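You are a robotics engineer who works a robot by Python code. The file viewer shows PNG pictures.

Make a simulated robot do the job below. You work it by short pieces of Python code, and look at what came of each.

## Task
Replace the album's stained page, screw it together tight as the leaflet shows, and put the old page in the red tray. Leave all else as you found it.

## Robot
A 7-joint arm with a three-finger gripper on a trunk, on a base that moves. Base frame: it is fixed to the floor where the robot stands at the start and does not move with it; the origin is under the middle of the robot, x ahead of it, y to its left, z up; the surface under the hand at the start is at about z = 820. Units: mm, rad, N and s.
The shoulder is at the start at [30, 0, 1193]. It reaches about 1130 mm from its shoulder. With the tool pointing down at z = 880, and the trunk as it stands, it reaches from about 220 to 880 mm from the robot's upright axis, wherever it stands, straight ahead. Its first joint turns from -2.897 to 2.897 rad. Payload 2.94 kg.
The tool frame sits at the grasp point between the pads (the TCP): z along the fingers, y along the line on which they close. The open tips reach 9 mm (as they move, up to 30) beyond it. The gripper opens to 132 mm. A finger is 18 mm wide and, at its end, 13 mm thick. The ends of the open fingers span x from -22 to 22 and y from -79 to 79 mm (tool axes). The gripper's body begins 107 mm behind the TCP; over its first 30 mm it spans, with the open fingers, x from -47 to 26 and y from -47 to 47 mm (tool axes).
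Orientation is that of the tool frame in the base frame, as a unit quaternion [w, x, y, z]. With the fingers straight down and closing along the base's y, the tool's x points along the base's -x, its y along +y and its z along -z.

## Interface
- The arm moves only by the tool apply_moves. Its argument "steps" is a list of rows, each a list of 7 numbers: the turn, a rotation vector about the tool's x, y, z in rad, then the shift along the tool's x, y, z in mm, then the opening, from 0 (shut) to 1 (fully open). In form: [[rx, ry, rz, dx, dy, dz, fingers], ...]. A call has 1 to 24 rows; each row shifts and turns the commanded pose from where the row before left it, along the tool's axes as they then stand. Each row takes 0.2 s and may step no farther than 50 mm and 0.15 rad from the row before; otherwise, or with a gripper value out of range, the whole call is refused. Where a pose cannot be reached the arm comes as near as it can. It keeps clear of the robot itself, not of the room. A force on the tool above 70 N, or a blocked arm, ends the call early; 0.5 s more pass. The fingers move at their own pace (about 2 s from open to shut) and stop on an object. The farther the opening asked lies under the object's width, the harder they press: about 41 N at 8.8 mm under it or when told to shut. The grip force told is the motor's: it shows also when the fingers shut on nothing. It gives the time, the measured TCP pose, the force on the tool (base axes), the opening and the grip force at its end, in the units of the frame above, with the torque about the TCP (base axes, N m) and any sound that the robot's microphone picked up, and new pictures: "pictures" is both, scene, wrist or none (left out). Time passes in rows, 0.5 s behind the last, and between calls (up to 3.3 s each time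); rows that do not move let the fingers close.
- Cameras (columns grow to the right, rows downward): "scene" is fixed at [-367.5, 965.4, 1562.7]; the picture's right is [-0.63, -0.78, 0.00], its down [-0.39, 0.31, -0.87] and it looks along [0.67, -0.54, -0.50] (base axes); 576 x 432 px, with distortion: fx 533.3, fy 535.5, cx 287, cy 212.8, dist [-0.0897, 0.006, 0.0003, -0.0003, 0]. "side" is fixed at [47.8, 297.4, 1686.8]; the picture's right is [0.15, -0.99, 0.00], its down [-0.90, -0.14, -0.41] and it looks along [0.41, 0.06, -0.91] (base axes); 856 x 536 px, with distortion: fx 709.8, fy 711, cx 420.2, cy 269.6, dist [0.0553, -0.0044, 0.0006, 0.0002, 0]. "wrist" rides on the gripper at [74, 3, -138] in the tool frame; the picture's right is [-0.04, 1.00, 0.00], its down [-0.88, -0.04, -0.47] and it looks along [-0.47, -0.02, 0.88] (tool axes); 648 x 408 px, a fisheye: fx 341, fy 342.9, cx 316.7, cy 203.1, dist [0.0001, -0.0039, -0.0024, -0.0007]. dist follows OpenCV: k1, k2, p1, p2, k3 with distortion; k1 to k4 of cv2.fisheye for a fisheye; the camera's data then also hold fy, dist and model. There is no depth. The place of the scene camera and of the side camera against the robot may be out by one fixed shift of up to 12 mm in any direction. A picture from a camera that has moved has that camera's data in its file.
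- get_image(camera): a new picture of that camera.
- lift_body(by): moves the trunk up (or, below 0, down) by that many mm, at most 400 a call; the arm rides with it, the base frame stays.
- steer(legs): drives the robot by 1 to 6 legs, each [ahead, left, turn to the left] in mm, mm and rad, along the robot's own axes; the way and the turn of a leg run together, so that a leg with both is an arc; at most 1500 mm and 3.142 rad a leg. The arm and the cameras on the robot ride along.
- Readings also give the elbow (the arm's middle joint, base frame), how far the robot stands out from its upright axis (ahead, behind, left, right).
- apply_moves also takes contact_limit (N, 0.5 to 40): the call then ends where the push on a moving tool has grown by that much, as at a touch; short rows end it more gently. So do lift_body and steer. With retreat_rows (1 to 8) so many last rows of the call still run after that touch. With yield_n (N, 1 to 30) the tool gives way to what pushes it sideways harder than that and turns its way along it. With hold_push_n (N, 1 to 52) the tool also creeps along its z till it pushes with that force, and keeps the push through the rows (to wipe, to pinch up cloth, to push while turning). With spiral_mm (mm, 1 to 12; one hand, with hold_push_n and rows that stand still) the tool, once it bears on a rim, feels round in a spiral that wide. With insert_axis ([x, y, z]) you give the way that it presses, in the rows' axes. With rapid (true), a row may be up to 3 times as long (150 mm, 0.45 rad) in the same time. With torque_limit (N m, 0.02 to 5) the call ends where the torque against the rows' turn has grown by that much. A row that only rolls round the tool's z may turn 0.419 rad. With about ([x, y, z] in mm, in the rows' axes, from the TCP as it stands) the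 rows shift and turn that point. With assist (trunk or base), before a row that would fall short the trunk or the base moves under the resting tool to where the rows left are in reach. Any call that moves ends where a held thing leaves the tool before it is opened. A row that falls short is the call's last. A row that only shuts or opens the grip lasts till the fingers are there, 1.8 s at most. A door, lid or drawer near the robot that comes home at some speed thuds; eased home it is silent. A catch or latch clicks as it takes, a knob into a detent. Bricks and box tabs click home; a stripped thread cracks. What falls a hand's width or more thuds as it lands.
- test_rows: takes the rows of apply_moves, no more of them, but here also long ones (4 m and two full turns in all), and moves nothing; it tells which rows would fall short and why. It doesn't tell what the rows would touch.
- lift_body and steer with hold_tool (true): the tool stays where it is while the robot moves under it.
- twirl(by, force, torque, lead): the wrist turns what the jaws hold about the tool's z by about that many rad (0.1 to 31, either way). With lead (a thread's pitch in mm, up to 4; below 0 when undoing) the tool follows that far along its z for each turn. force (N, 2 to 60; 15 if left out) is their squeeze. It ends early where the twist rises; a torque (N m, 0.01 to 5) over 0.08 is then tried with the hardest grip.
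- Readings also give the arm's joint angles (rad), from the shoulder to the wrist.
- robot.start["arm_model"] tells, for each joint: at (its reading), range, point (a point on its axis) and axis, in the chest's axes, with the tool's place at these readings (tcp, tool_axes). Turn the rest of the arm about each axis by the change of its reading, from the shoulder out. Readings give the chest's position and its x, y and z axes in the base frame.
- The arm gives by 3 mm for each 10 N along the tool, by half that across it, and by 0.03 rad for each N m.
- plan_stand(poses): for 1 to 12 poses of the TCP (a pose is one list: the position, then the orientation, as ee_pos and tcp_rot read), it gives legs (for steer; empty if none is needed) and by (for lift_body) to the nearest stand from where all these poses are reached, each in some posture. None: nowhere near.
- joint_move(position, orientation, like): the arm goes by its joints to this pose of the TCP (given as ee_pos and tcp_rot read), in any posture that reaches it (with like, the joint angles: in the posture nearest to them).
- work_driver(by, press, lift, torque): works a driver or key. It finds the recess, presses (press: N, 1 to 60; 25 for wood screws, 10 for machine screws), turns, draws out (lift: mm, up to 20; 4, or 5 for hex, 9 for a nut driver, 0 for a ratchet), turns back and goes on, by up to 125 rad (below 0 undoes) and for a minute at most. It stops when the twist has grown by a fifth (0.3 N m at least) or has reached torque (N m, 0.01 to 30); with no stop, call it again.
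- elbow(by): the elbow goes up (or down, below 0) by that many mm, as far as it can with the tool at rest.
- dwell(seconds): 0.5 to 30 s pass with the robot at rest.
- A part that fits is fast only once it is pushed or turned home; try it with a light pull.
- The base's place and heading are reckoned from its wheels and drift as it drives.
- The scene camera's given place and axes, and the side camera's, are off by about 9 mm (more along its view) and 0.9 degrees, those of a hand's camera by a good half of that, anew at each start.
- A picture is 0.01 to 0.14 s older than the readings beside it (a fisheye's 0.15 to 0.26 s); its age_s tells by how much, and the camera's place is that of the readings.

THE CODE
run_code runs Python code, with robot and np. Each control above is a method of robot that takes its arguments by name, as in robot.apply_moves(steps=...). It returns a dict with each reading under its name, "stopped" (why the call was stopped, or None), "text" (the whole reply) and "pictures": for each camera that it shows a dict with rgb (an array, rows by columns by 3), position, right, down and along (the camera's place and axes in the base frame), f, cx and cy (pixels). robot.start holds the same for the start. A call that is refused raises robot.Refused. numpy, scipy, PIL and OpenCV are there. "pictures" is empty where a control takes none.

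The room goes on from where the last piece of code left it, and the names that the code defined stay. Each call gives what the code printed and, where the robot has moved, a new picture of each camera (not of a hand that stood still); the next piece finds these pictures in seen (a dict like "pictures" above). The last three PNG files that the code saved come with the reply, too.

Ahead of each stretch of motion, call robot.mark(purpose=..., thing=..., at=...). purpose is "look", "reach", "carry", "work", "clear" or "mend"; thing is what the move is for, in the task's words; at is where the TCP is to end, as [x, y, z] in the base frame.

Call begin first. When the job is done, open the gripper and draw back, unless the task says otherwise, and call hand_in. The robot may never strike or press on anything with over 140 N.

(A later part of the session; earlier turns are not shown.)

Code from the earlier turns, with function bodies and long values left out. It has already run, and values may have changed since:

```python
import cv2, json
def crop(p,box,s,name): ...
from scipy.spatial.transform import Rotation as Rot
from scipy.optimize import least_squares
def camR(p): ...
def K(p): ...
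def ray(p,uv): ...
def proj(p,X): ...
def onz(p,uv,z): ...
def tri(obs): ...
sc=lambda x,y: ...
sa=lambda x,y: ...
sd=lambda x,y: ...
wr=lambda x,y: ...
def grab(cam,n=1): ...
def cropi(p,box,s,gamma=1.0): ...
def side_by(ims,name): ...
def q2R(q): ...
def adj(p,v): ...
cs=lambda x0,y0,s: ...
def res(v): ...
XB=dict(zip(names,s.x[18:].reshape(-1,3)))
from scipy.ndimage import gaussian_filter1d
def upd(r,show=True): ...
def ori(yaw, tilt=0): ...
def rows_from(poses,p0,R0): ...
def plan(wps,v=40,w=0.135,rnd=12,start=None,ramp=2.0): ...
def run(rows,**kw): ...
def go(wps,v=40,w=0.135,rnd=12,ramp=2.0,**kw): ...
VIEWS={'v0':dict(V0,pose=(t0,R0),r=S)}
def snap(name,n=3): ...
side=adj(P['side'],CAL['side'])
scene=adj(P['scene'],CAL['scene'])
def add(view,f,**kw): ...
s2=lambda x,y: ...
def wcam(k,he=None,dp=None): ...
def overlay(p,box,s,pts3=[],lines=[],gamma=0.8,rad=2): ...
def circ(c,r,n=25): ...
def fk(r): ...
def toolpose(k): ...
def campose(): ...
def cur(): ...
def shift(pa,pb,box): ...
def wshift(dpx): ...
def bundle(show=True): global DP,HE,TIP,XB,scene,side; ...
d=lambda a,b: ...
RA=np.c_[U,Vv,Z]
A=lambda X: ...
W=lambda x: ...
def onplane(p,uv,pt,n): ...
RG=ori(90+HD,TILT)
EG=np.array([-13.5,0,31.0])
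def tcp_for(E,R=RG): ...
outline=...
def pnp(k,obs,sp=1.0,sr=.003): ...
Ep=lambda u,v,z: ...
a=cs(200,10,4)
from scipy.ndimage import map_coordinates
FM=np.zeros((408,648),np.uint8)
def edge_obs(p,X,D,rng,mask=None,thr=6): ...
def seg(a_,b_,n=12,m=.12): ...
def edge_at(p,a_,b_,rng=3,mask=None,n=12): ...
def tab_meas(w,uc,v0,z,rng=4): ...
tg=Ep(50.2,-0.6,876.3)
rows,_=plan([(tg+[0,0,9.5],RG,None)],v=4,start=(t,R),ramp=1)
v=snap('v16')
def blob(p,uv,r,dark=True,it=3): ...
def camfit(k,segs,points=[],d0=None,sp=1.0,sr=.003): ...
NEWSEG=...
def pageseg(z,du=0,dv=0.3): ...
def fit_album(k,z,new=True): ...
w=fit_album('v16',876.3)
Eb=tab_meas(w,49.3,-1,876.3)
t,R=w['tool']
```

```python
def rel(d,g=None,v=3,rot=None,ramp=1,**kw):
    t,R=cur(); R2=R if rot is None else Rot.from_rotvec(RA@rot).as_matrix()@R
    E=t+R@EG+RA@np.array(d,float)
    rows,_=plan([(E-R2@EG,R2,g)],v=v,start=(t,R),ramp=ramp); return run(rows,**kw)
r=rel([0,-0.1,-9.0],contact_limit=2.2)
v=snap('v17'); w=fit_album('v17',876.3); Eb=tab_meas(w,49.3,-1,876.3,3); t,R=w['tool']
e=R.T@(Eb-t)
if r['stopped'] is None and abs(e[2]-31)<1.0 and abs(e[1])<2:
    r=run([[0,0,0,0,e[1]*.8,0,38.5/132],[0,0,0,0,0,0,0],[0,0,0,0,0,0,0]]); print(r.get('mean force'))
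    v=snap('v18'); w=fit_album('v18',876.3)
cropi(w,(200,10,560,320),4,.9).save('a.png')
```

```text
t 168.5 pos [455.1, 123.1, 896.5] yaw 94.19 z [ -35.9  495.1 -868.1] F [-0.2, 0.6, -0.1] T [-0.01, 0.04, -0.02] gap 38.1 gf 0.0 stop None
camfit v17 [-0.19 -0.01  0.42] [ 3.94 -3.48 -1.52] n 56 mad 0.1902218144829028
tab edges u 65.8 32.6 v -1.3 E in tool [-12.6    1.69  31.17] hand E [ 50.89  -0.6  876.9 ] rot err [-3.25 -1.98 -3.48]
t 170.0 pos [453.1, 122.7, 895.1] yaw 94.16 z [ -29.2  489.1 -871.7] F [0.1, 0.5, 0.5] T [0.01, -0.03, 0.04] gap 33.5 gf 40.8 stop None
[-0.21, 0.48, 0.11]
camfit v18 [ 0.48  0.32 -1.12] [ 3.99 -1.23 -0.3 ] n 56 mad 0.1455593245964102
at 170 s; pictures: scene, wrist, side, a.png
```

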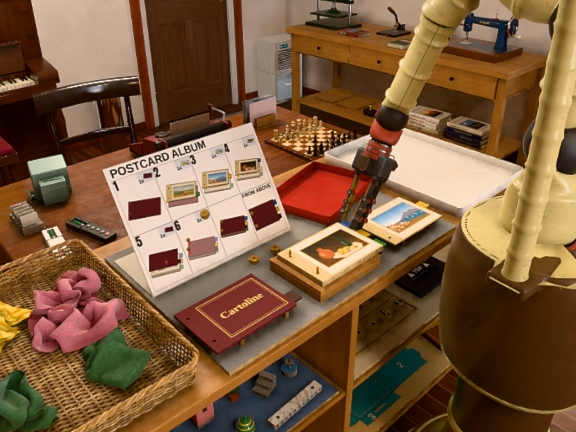

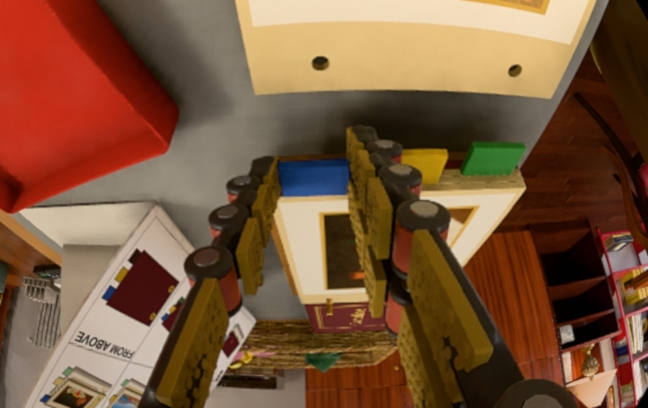

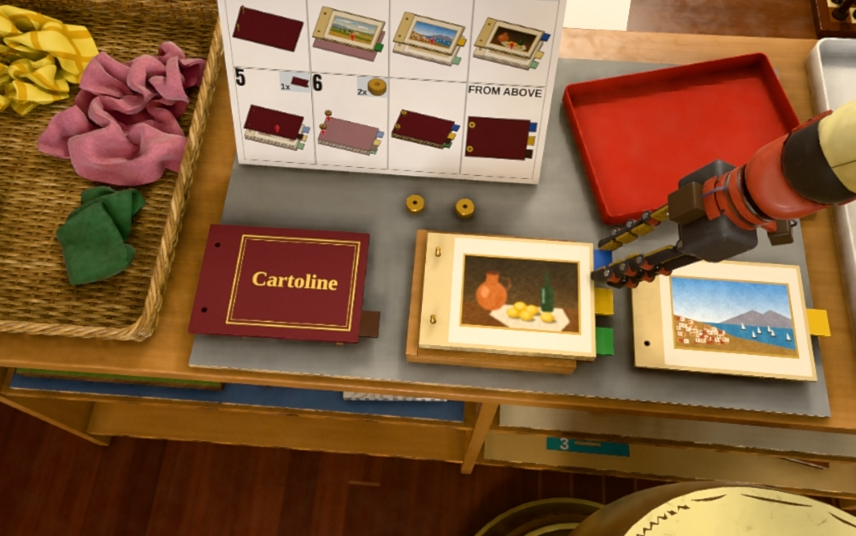

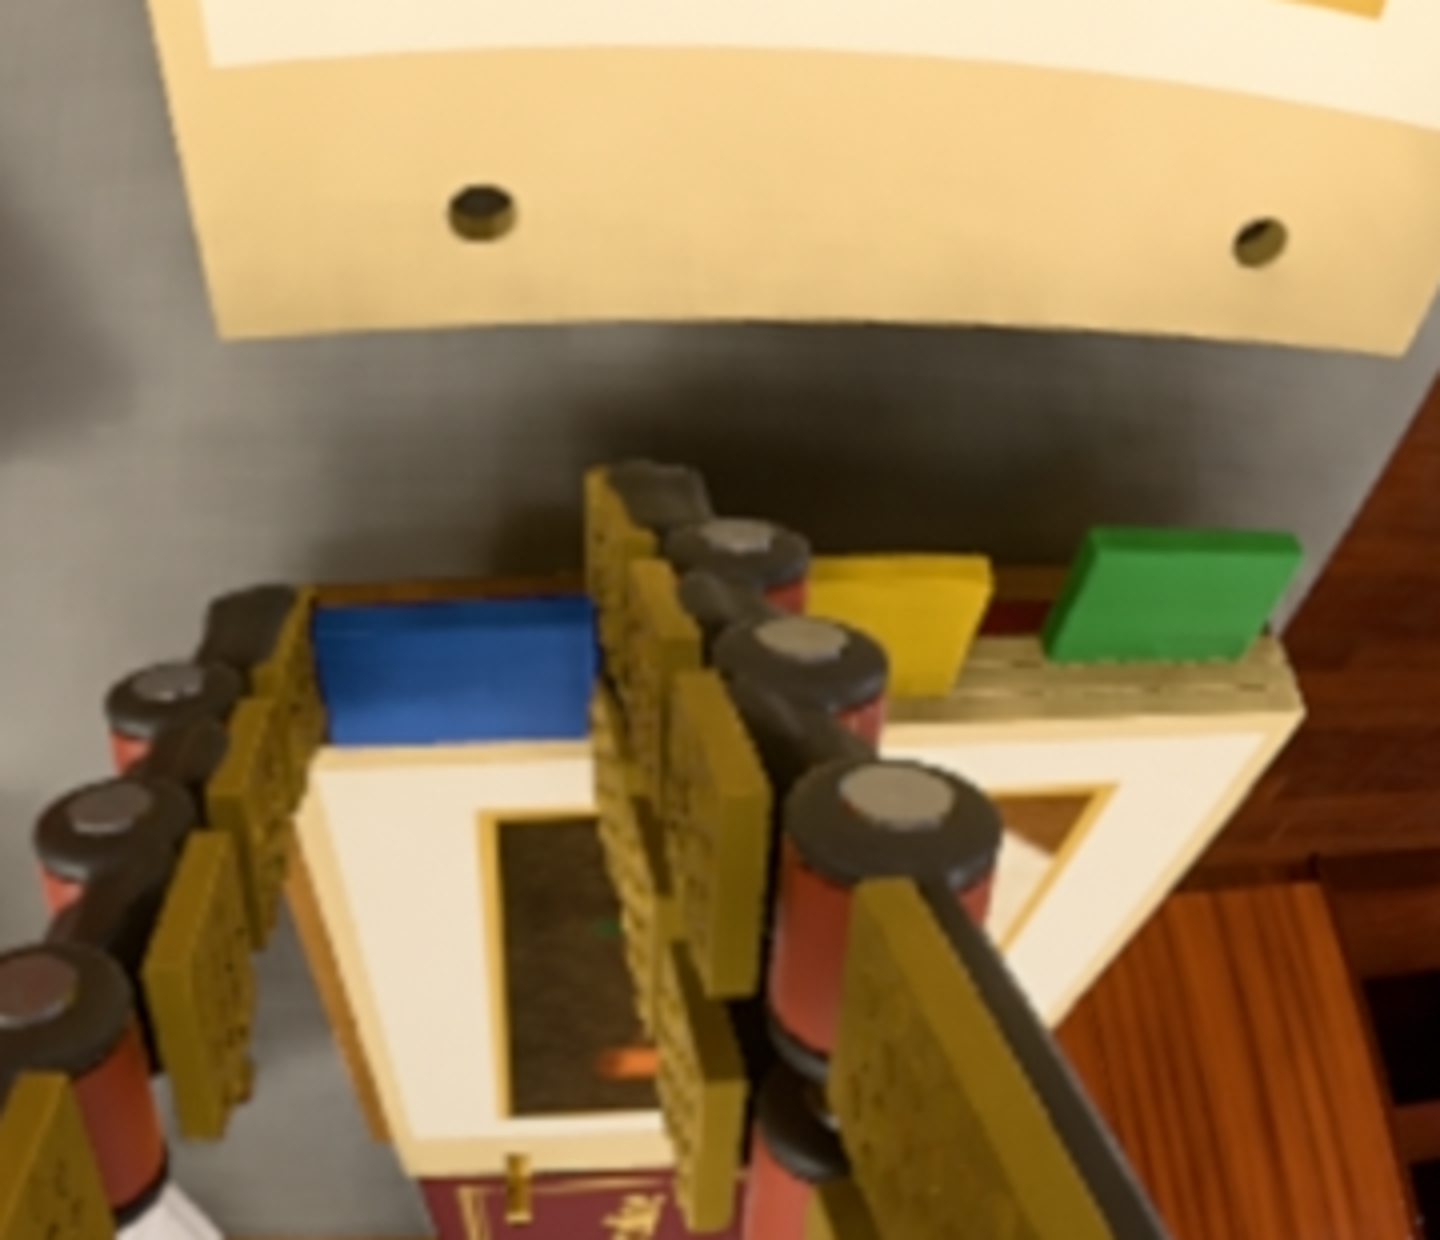

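```python
robot.mark(purpose='carry',thing='top page (blue tab): lift it off the posts and lay it on the cover',at=list(Ep(49.5,283,861.5)))
r=rel([0,0,28],g=0,v=4,ramp=1.5,contact_limit=6)
v=snap('v19')
cropi(v['side'],(395,210,635,385),6,1).save('b.png')
cropi(v['scene'],(260,190,420,305),8,1).save('c.png')
```

```text
t 172.1 pos [452.8, 122.0, 924.1] yaw 94.14 z [ -27.9  490.3 -871.1] F [0.7, -0.8, -0.7] T [-0.13, -0.06, 0.04] gap 33.5 gf 41.3 stop None
at 172 s; pictures: scene, wrist, side, b.png, c.png
```

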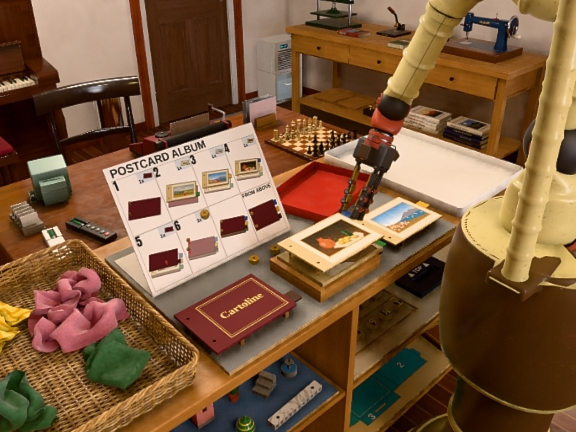

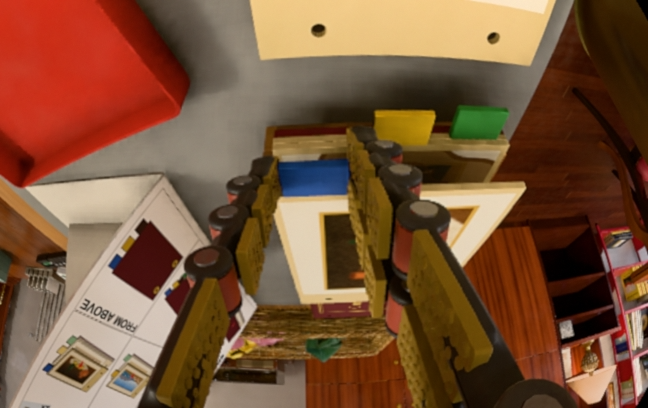

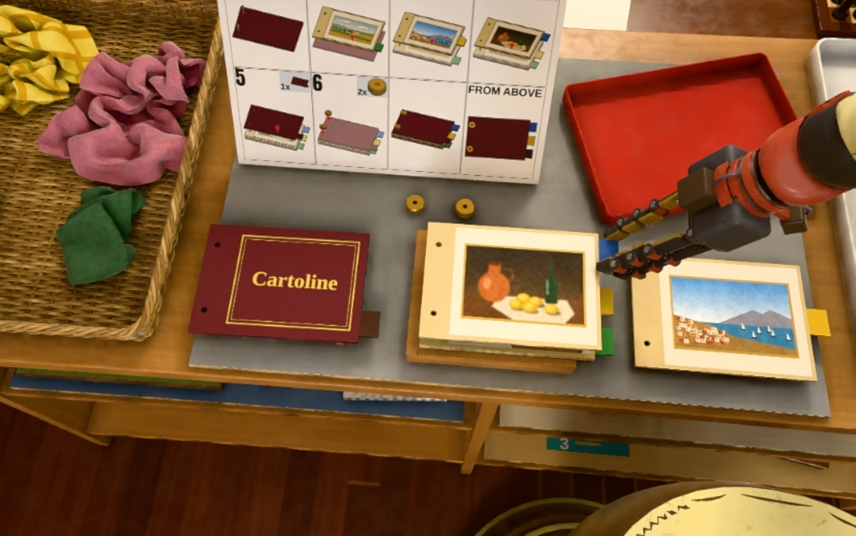

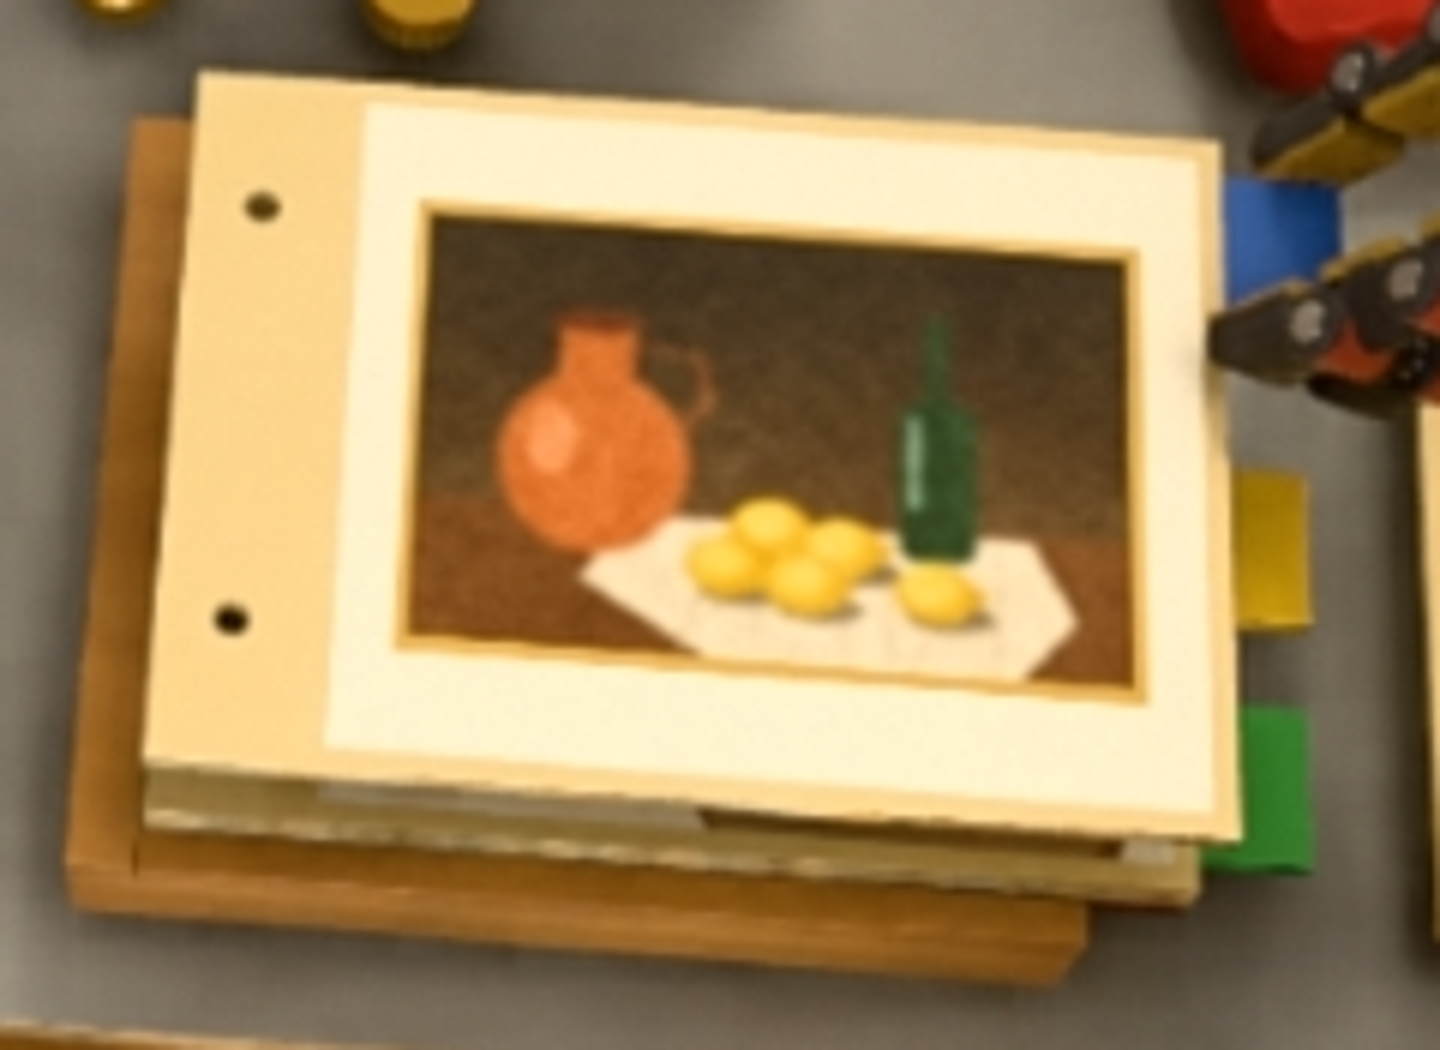

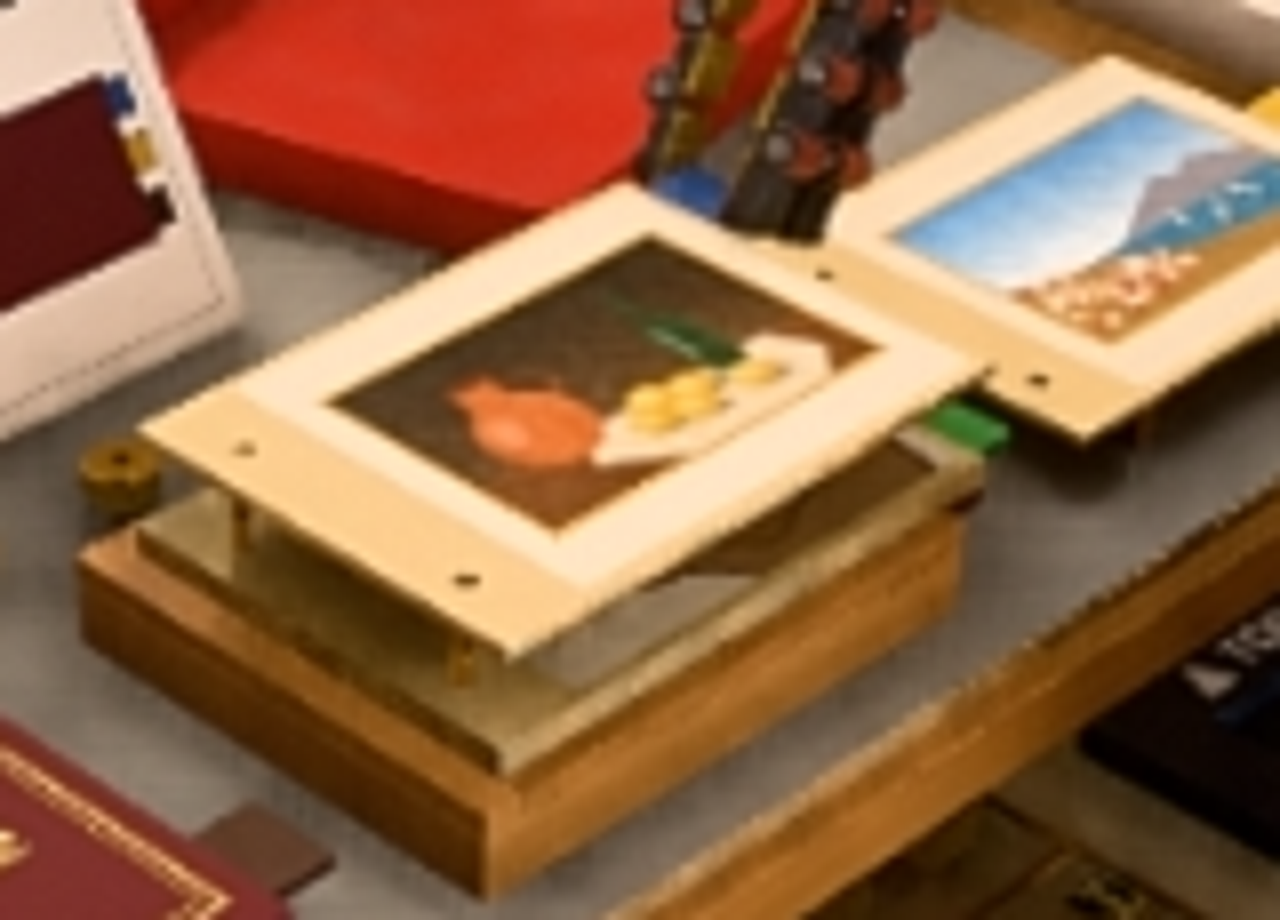

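```python
t,R=cur(); Eh=lambda u,v,z,R:W([u,v,z])-R@EG
r=go([(t+[0,0,22],None,0),(Eh(49.3,284,926,R),None,0),(Eh(49.3,284,867,R),None,0)],v=28,rnd=9,ramp=3)
t,R=cur(); e=A(t+R@EG); print(e)
r=rel([0,0,860-e[2]],v=2,ramp=0,contact_limit=1.8); print(A(cur()[0]+cur()[1]@EG))
v=snap('v20')
cropi(v['scene'],(170,230,330,360),8,0.9).save('c.png')
```

```text
t 176.0 pos [432.7, 407.4, 887.1] yaw 94.11 z [ -30.4  493.  -869.5] F [0.5, -1.6, -1.4] T [-0.12, -0.03, -0.03] gap 33.5 gf 40.5 stop None
[ 49.84 285.24 868.46]
t 177.4 pos [432.6, 406.3, 882.2] yaw 94.13 z [ -31.8  494.1 -868.8] F [-1.1, 0.2, -0.4] T [-0.11, -0.05, -0.01] gap 33.5 gf 40.9 stop stopped in row 5: the force on the tool changed by as much as was asked; the commanded pose now lies on the row's line, as far along as the tool got
[ 49.62 283.55 863.06]
at 177 s; pictures: scene, wrist, side, c.png
```

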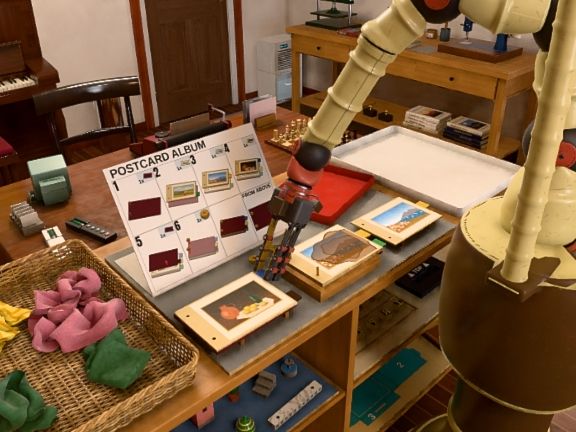

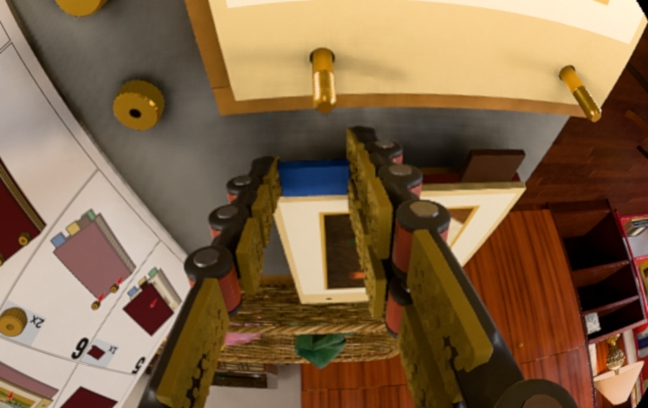

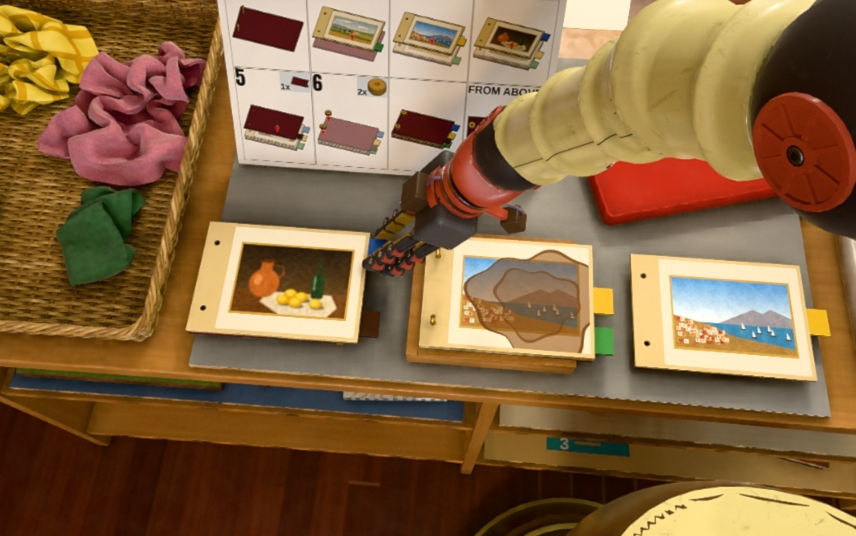

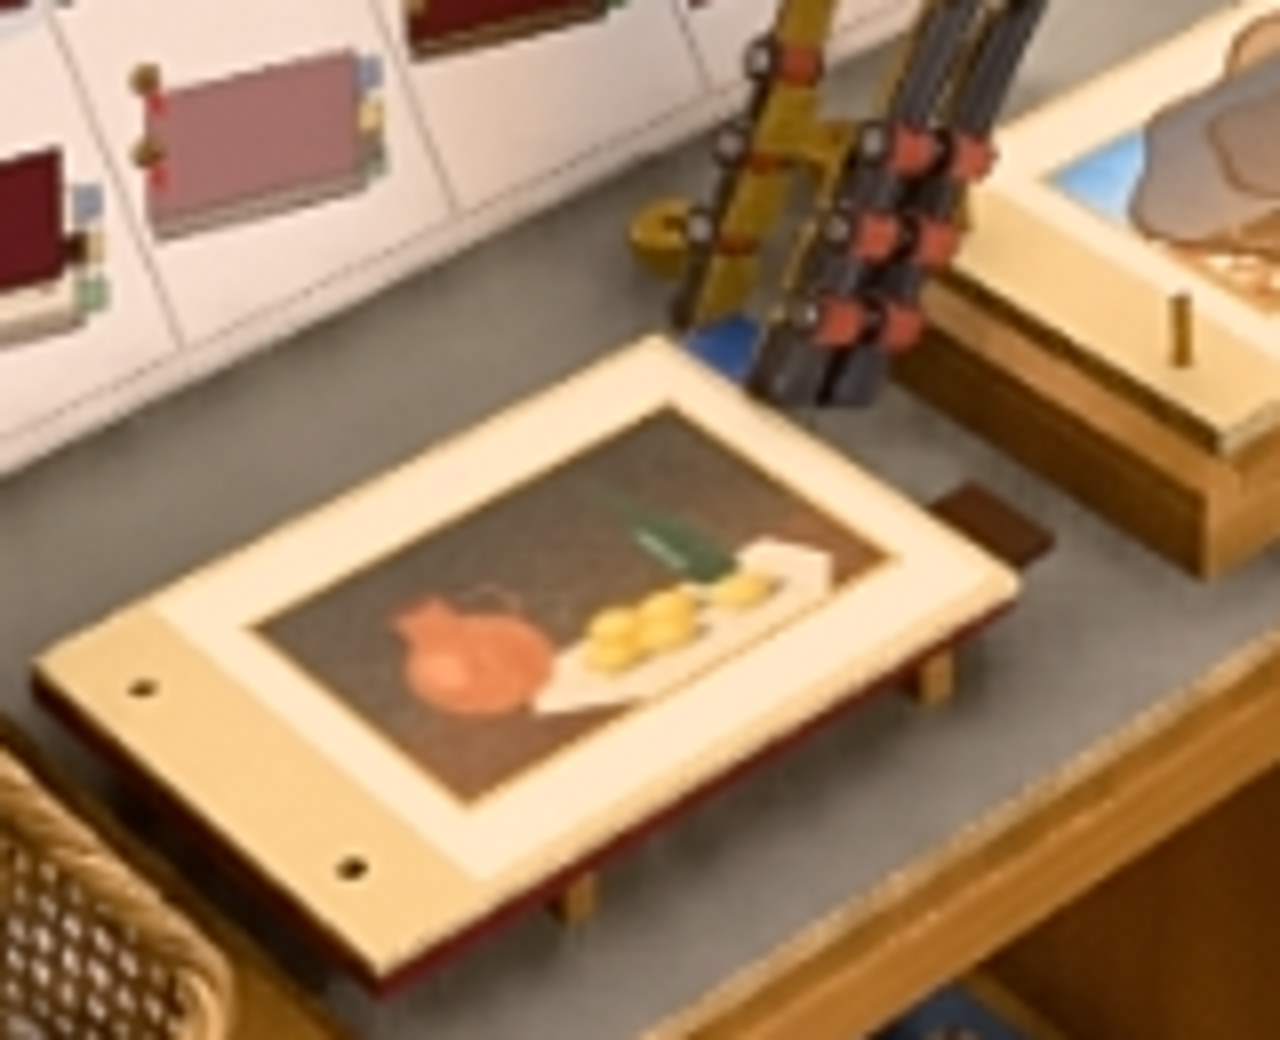

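```python
t,R=cur(); dz=R.T@[0,0,-1.3]
run([[0,0,0,*dz,0]])
robot.mark(purpose='clear',thing='blue-tab page on the cover',at=list(Ep(49.5,284,925)))
run([[0,0,0,0,0,0,38.5/132]])
v=snap('v21'); BLUEPARK=toolpose('v21')
t,R=cur(); tg=Ep(0.9,-0.5,871.3)
robot.mark(purpose='reach',thing='stained page (yellow tab)',at=list(tg))
r=go([(t+[0,0,63],None,None),(tg+[0,0,53],RG,None),(tg+[0,0,11],RG,None)],v=38,rnd=10,ramp=3)
v=snap('v22'); w=fit_album('v22',871.3); Ey=tab_meas(w,0,-.5,871.3); t,R=w['tool']
print('green far edge',edge_at(w,(-33.2,-22,866.3),(-33.2,-2,866.3)),'near',edge_at(w,(-66.6,-22,866.3),(-66.6,-2,866.3)))
overlay(w,(140,10,500,320),4,[],[W(outline(0,16.8,871.3))],gamma=.9).save('a.png')
cropi(v['side'],(550,40,856,240),5,0.8).save('b.png')
cropi(VIEWS['v21']['scene'],(260,145,390,235),10,0.8).save('c.png')
```

```text
t 177.8 pos [432.7, 406.3, 882.2] yaw 94.13 z [ -31.8  494.1 -868.8] F [-1.1, 0.1, 2.1] T [-0.03, -0.06, 0.03] gap 33.5 gf 41.2 stop None
t 178.6 pos [432.7, 406.6, 879.3] yaw 94.13 z [ -31.8  494.1 -868.8] F [-0.3, 0.6, 0.5] T [0.01, 0.03, 0.01] gap 38.2 gf 0.0 stop None
t 181.7 pos [403.3, 118.6, 901.7] yaw 94.15 z [ -33.2  495.2 -868.1] F [0.3, 1.0, -0.7] T [0.02, 0.0, 0.01] gap 38.2 gf 0.0 stop None
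camfit v22 [-0.75  1.22  2.89] [ 7.44 -1.32 -1.77] n 39 mad 0.15848435200696834
tab edges u 16.3 -17.3 v -1.1 E in tool [-6.03  0.48 43.34] hand E [ -0.13  -0.85 885.72] rot err [ 1.9  -4.95 -1.5 ]
green far edge [-33.18 -12.01 866.3 ] near [-66.49 -12.05 866.3 ]
at 182 s; pictures: scene, wrist, side, a.png, b.png, c.png
```

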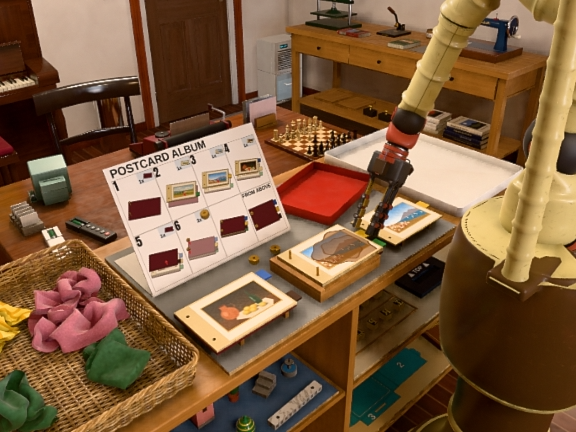

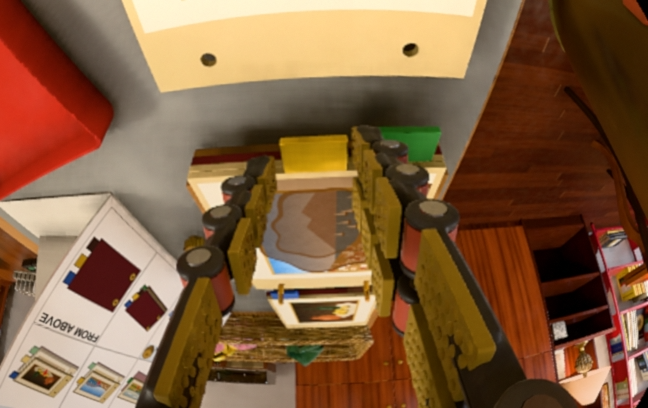

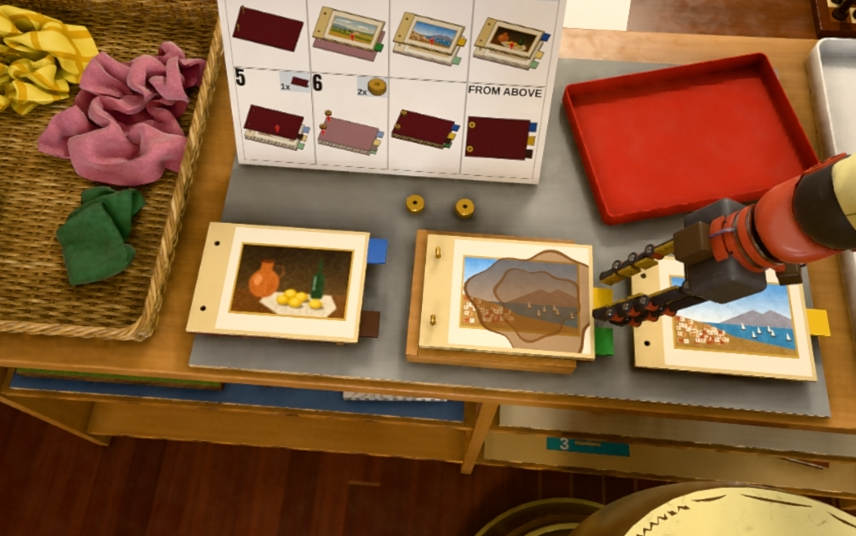

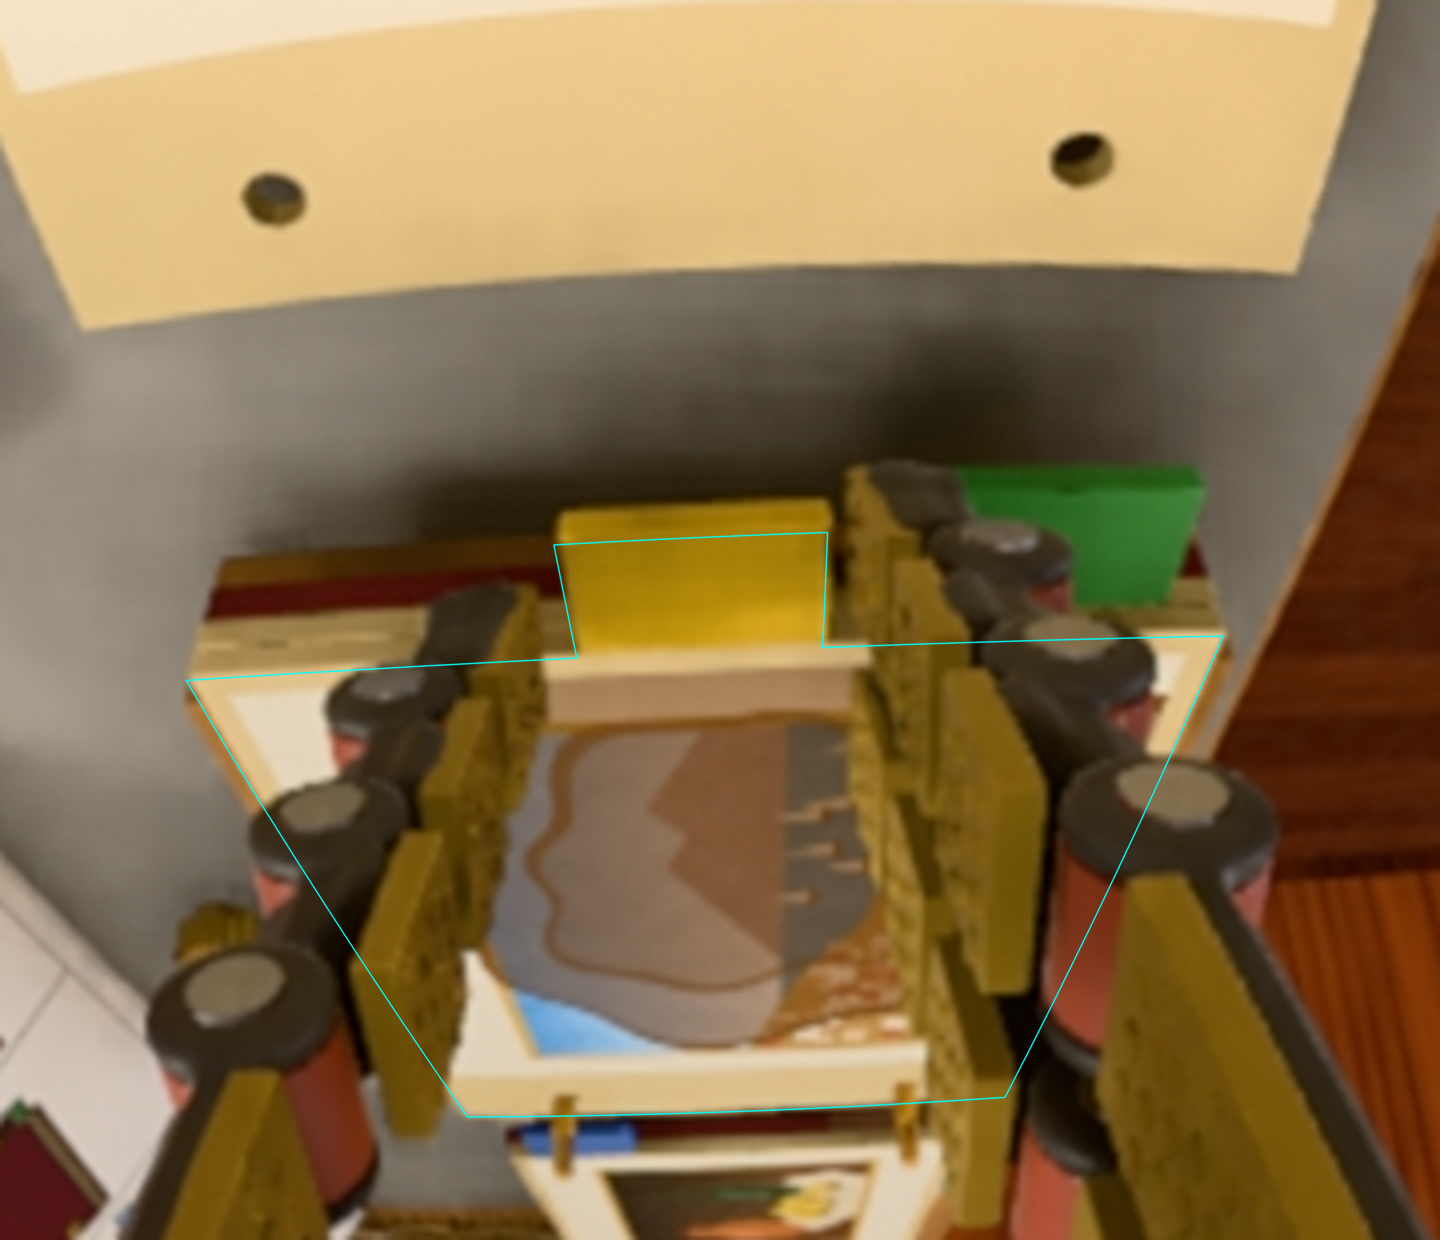

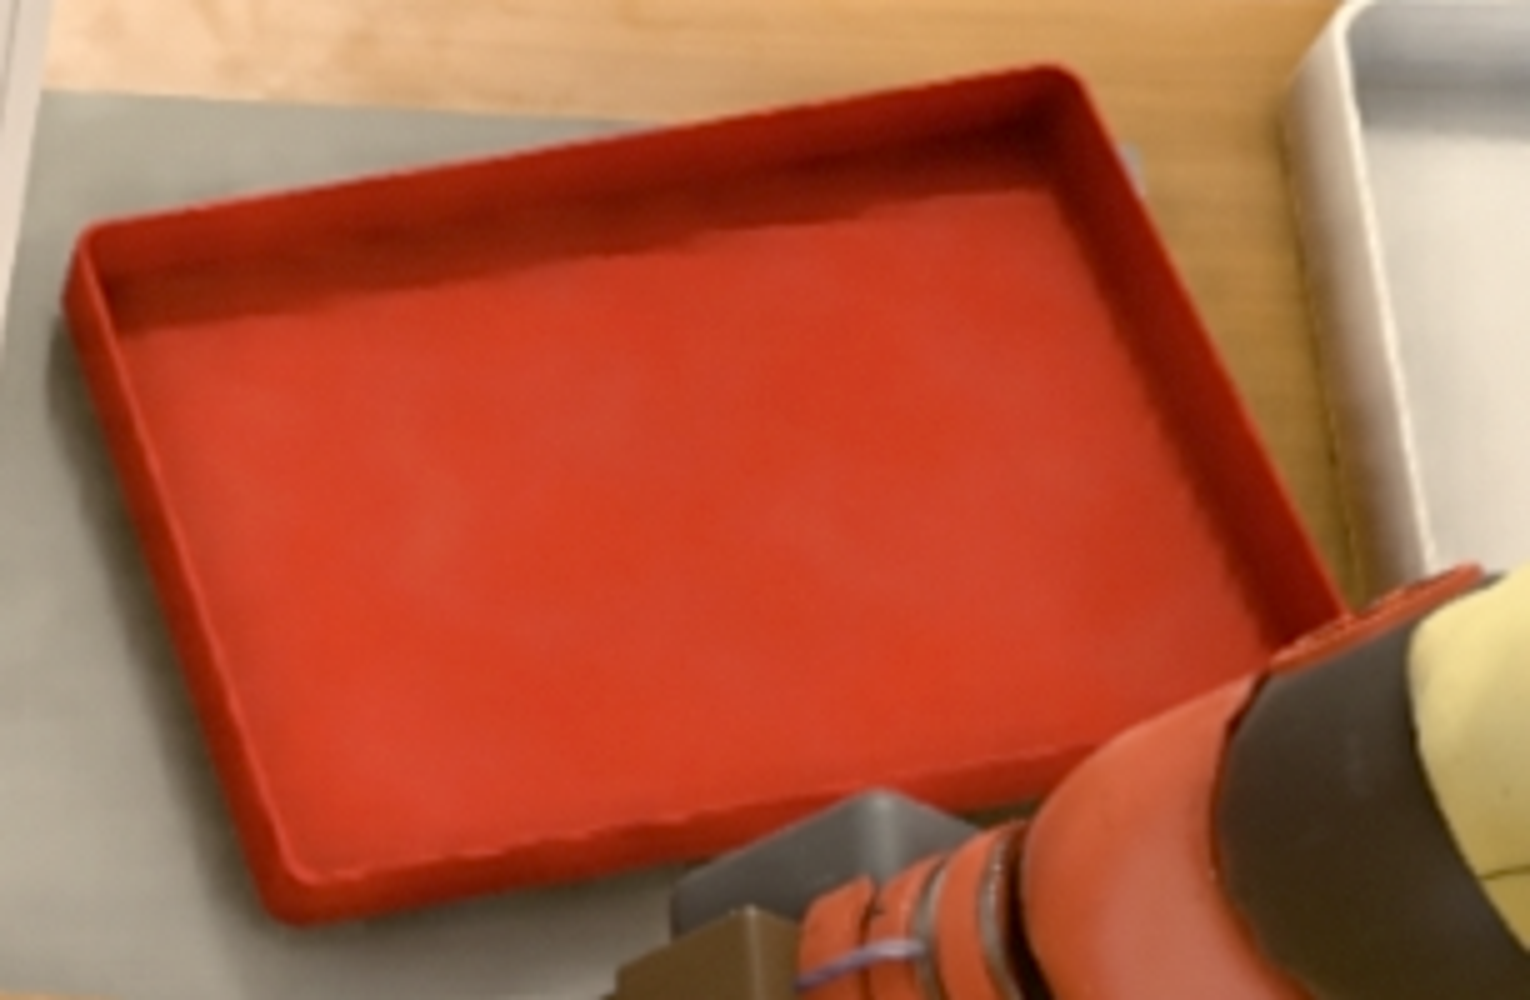

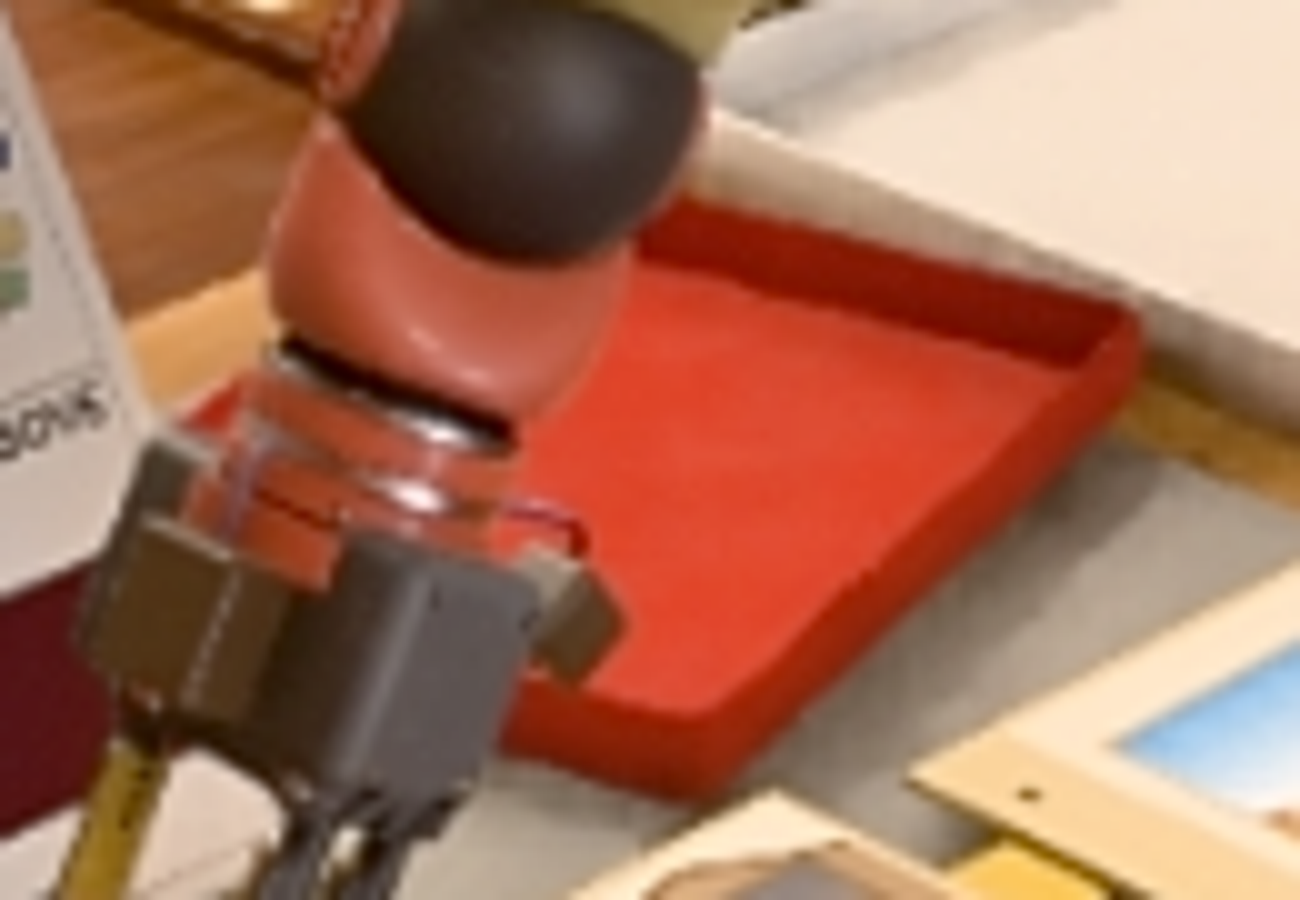

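```python
v=snap('v23'); w=fit_album('v23',871.3); Ey=tab_meas(w,0,-.5,871.3); t,R=w['tool']
for k in('v22','v23'):
    ww=wcam(k); print(k,VIEWS[k]['wrist']['age_s'],toolpose(k)[0],[blob(ww,proj(ww,XB[h]),13) for h in('holeF','holeN')],VIEWS[k]['wrist']['sd'])
print(blob(seen['wrist'],(208,60),13),seen['wrist']['position'],seen['wrist']['age_s'])
for k in ['v9','v10','v15','v16','v17','v18','v22','v23']:
    tf,Rf=fk(VIEWS[k]['r']); tv,Rv=wcam(k,HE,DP[k])['tool']; print(k,'vis-fk',tv-tf,Rot.from_matrix(Rv@Rf.T).as_rotvec()*1000,'vis-ee',tv-VIEWS[k]['r']['ee_pos'],'vis-cam',DP[k][:3])
b=cs(550,40,5); c=cs(260,145,10)
print(tri([(side,b(308,885)),(scene,c(708,718))]), tri([(side,(826.5,177)),(scene,c(1142,308))]))
```

```text
camfit v23 [-0.75  1.23  2.89] [ 7.44 -1.34 -1.73] n 39 mad 0.17012350225963815
tab edges u 16.3 -17.3 v -1.1 E in tool [-6.04  0.48 43.34] hand E [ -0.13  -0.84 885.72] rot err [ 1.9  -4.97 -1.47]
v22 0.184 [403.68 118.91 902.88] [array([208.07,  59.5 ]), array([410.06,  49.43])] 2.7603114345745556
v23 0.184 [403.68 118.91 902.88] [array([208.07,  59.49]), array([410.06,  49.44])] 0.8403079607493243
[208.07  59.49] [411.  -14.9 984.3] 0.184
v9 vis-fk [ 4.67  4.37 -0.55] [-0.17  2.06  3.07] vis-ee [-0.08  1.71  1.12] vis-cam [ 0.83 -0.29  0.1 ]
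v10 vis-fk [ 2.91  3.62 -1.43] [-2.17  2.7  -0.92] vis-ee [-2.17  0.73  0.45] vis-cam [0.79 0.75 0.14]
v15 vis-fk [ 1.76  2.89 -1.19] [ 2.24  7.08 -0.38] vis-ee [-0.34  1.28  2.1 ] vis-cam [-0.43 -0.25  1.05]
v16 vis-fk [ 0.51  3.48 -1.73] [ 0.66  3.19 -0.78] vis-ee [-2.1   1.03 -0.11] vis-cam [-1.27  0.77 -0.38]
v17 vis-fk [ 1.49  4.34 -1.97] [0.77 2.86 0.6 ] vis-ee [-1.31  1.17  0.58] vis-cam [-0.19 -0.01  0.42]
v18 vis-fk [ 0.75  3.98 -2.86] [2.07 4.81 1.26] vis-ee [-0.73  0.91  0.84] vis-cam [ 0.48  0.32 -1.12]
v22 vis-fk [1.71 3.38 2.36] [ 1.92  2.17 -0.33] vis-ee [-0.37  1.53  4.07] vis-cam [-0.75  1.22  2.89]
v23 vis-fk [1.71 3.39 2.35] [ 1.93  2.15 -0.3 ] vis-ee [-0.37  1.54  4.06] vis-cam [-0.75  1.23  2.89]
(array([526.03, 129.45, 859.67]), [array([-0.1, -0.1]), array([0.1, 0. ])]) (array([ 627.47, -146.26,  858.25]), [array([-0.1, -0.2]), array([0.1, 0. ])])
at 182 s; pictures: none, as the robot has not moved
```

```python
upd(robot.dwell(seconds=0.5))
v=snap('v23'); w=fit_album('v23',871.3); Ey=tab_meas(w,0,-.5,871.3); t,R=w['tool']
tf,Rf=fk(VIEWS['v23']['r']); print(t-tf)
print('green near edge',edge_at(w,(-66.6,-22,866.3),(-66.6,-2,866.3)))
zt=859.3
cs_=[onz(side,q,zt) for q in[b(305,892),b(80,232),b(1070,60),(828,178)]]; print(cs_)
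for i in range(4): dd=cs_[(i+1)%4]-cs_[i]; print(np.linalg.norm(dd),np.degrees(np.arctan2(dd[1],dd[0])))
print('floor corners',[onz(side,q,833) for q in[b(105,290),b(1050,112)]])
```

```text
t 182.2 pos [403.5, 118.7, 901.3] yaw 94.15 z [ -33.2  495.2 -868.1] F [-0.3, -0.3, -0.7] T [-0.01, 0.01, 0.03] gap 38.2 gf 0.0 stop None
camfit v23 [-2.11  1.45 -0.02] [ 5.81 -1.11 -2.68] n 40 mad 0.20226773497589023
tab edges u 16.1 -17.3 v -1.0 E in tool [-7.72 -0.58 40.31] hand E [ -1.24  -0.62 882.25] rot err [-1.13 -4.48 -2.56]
[ 0.24  3.35 -0.61]
green near edge [-66.45 -12.07 866.3 ]
[array([523.86, 129.95, 859.3 ]), array([728.33, 203.22, 859.3 ]), array([828.01, -72.6 , 859.3 ]), array([ 625.21, -147.56,  859.3 ])]
217.2018992912366 19.713535799150485
293.2770842546795 -70.13009788690638
216.2128157838363 -159.71398474455182
295.4417641755213 110.06266691817765
floor corners [array([730.17, 191.26, 833.  ]), array([832.51, -78.36, 833.  ])]
at 182 s; pictures: scene, wrist, side
```

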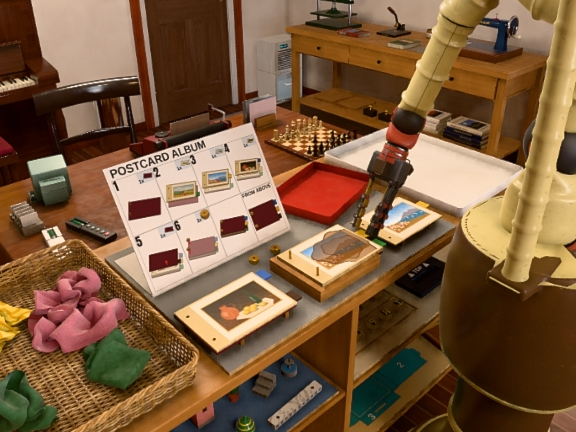

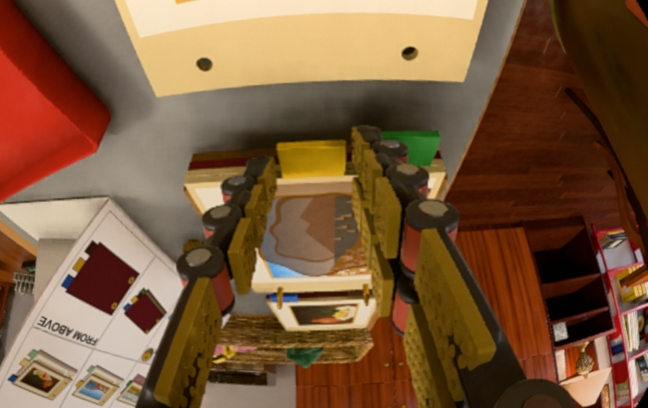

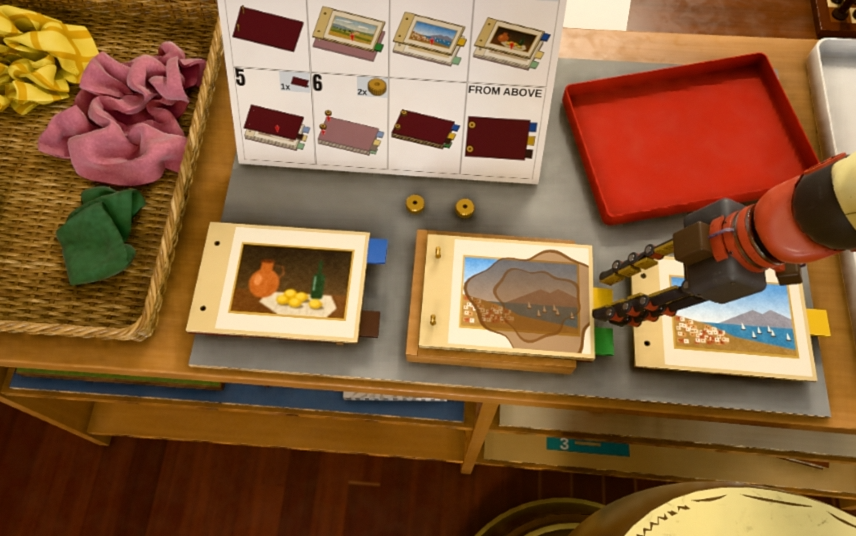

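```python
def relpath(ds,g=None,v=3,ramp=1,still=1,rnd=0.5,**kw):
    t,R=cur(); rows,_=plan([(t+RA@np.array(d,float),None,g) for d in ds],v=v,start=(t,R),ramp=ramp,rnd=rnd)
    return run(rows+[[0]*6+[rows[-1][6]]]*still,**kw)
r=relpath([[1.5,0,-2.2],[1.5,0,-10.8]],contact_limit=2.5)
v=snap('v24'); w=fit_album('v24',871.3); Ey=tab_meas(w,-.5,-1,871.3,3); t,R=w['tool']
e=R.T@(Ey-t)
if r['stopped'] is None and abs(e[2]-31)<1.0 and abs(e[1])<2.2:
    r=run([[0,0,0,0,e[1]*.8,0,38.5/132],[0,0,0,0,0,0,0],[0,0,0,0,0,0,0]]); print(r.get('mean force'))
    v=snap('v25'); w=fit_album('v25',871.3)
    if r['finger_gap']>30 and np.linalg.norm(r['force'])<5:
        robot.mark(purpose='carry',thing='stained page: lift it off the posts and put it in the red tray',at=[714,-75,870])
        r=relpath([[0,0,33]],g=0,v=4,ramp=1.5,contact_limit=6); v=snap('v26')
cropi(v['scene'],(260,190,420,305),8,1).save('c.png')
```

```text
t 183.6 pos [405.8, 118.3, 890.3] yaw 94.30 z [ -33.9  495.1 -868.1] F [0.1, 0.2, -0.1] T [-0.04, 0.01, 0.0] gap 38.2 gf 0.1 stop None
camfit v24 [-0.16  0.48  0.07] [ 2.69 -1.52 -1.7 ] n 41 mad 0.15251082763838425
tab edges u 16.2 -17.0 v -1.1 E in tool [-12.98   1.86  31.05] hand E [  1.46  -0.69 871.61] rot err [-0.74 -4.06 -1.26]
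t 184.9 pos [403.0, 119.7, 890.3] yaw 94.13 z [ -31.8  494.1 -868.8] F [0.2, 0.7, 0.8] T [0.0, 0.01, -0.04] gap 33.5 gf 41.2 stop None
[0.17, 0.02, 0.34]
camfit v25 [ 0.47  0.93 -0.37] [ 3.96 -2.47  0.01] n 43 mad 0.1260243836747378
t 187.4 pos [405.2, 117.6, 922.7] yaw 94.16 z [ -34.6  496.4 -867.4] F [-0.3, 0.0, -1.7] T [-0.13, -0.02, 0.02] gap 33.5 gf 40.3 stop None
at 187 s; pictures: scene, wrist, side, c.png
```

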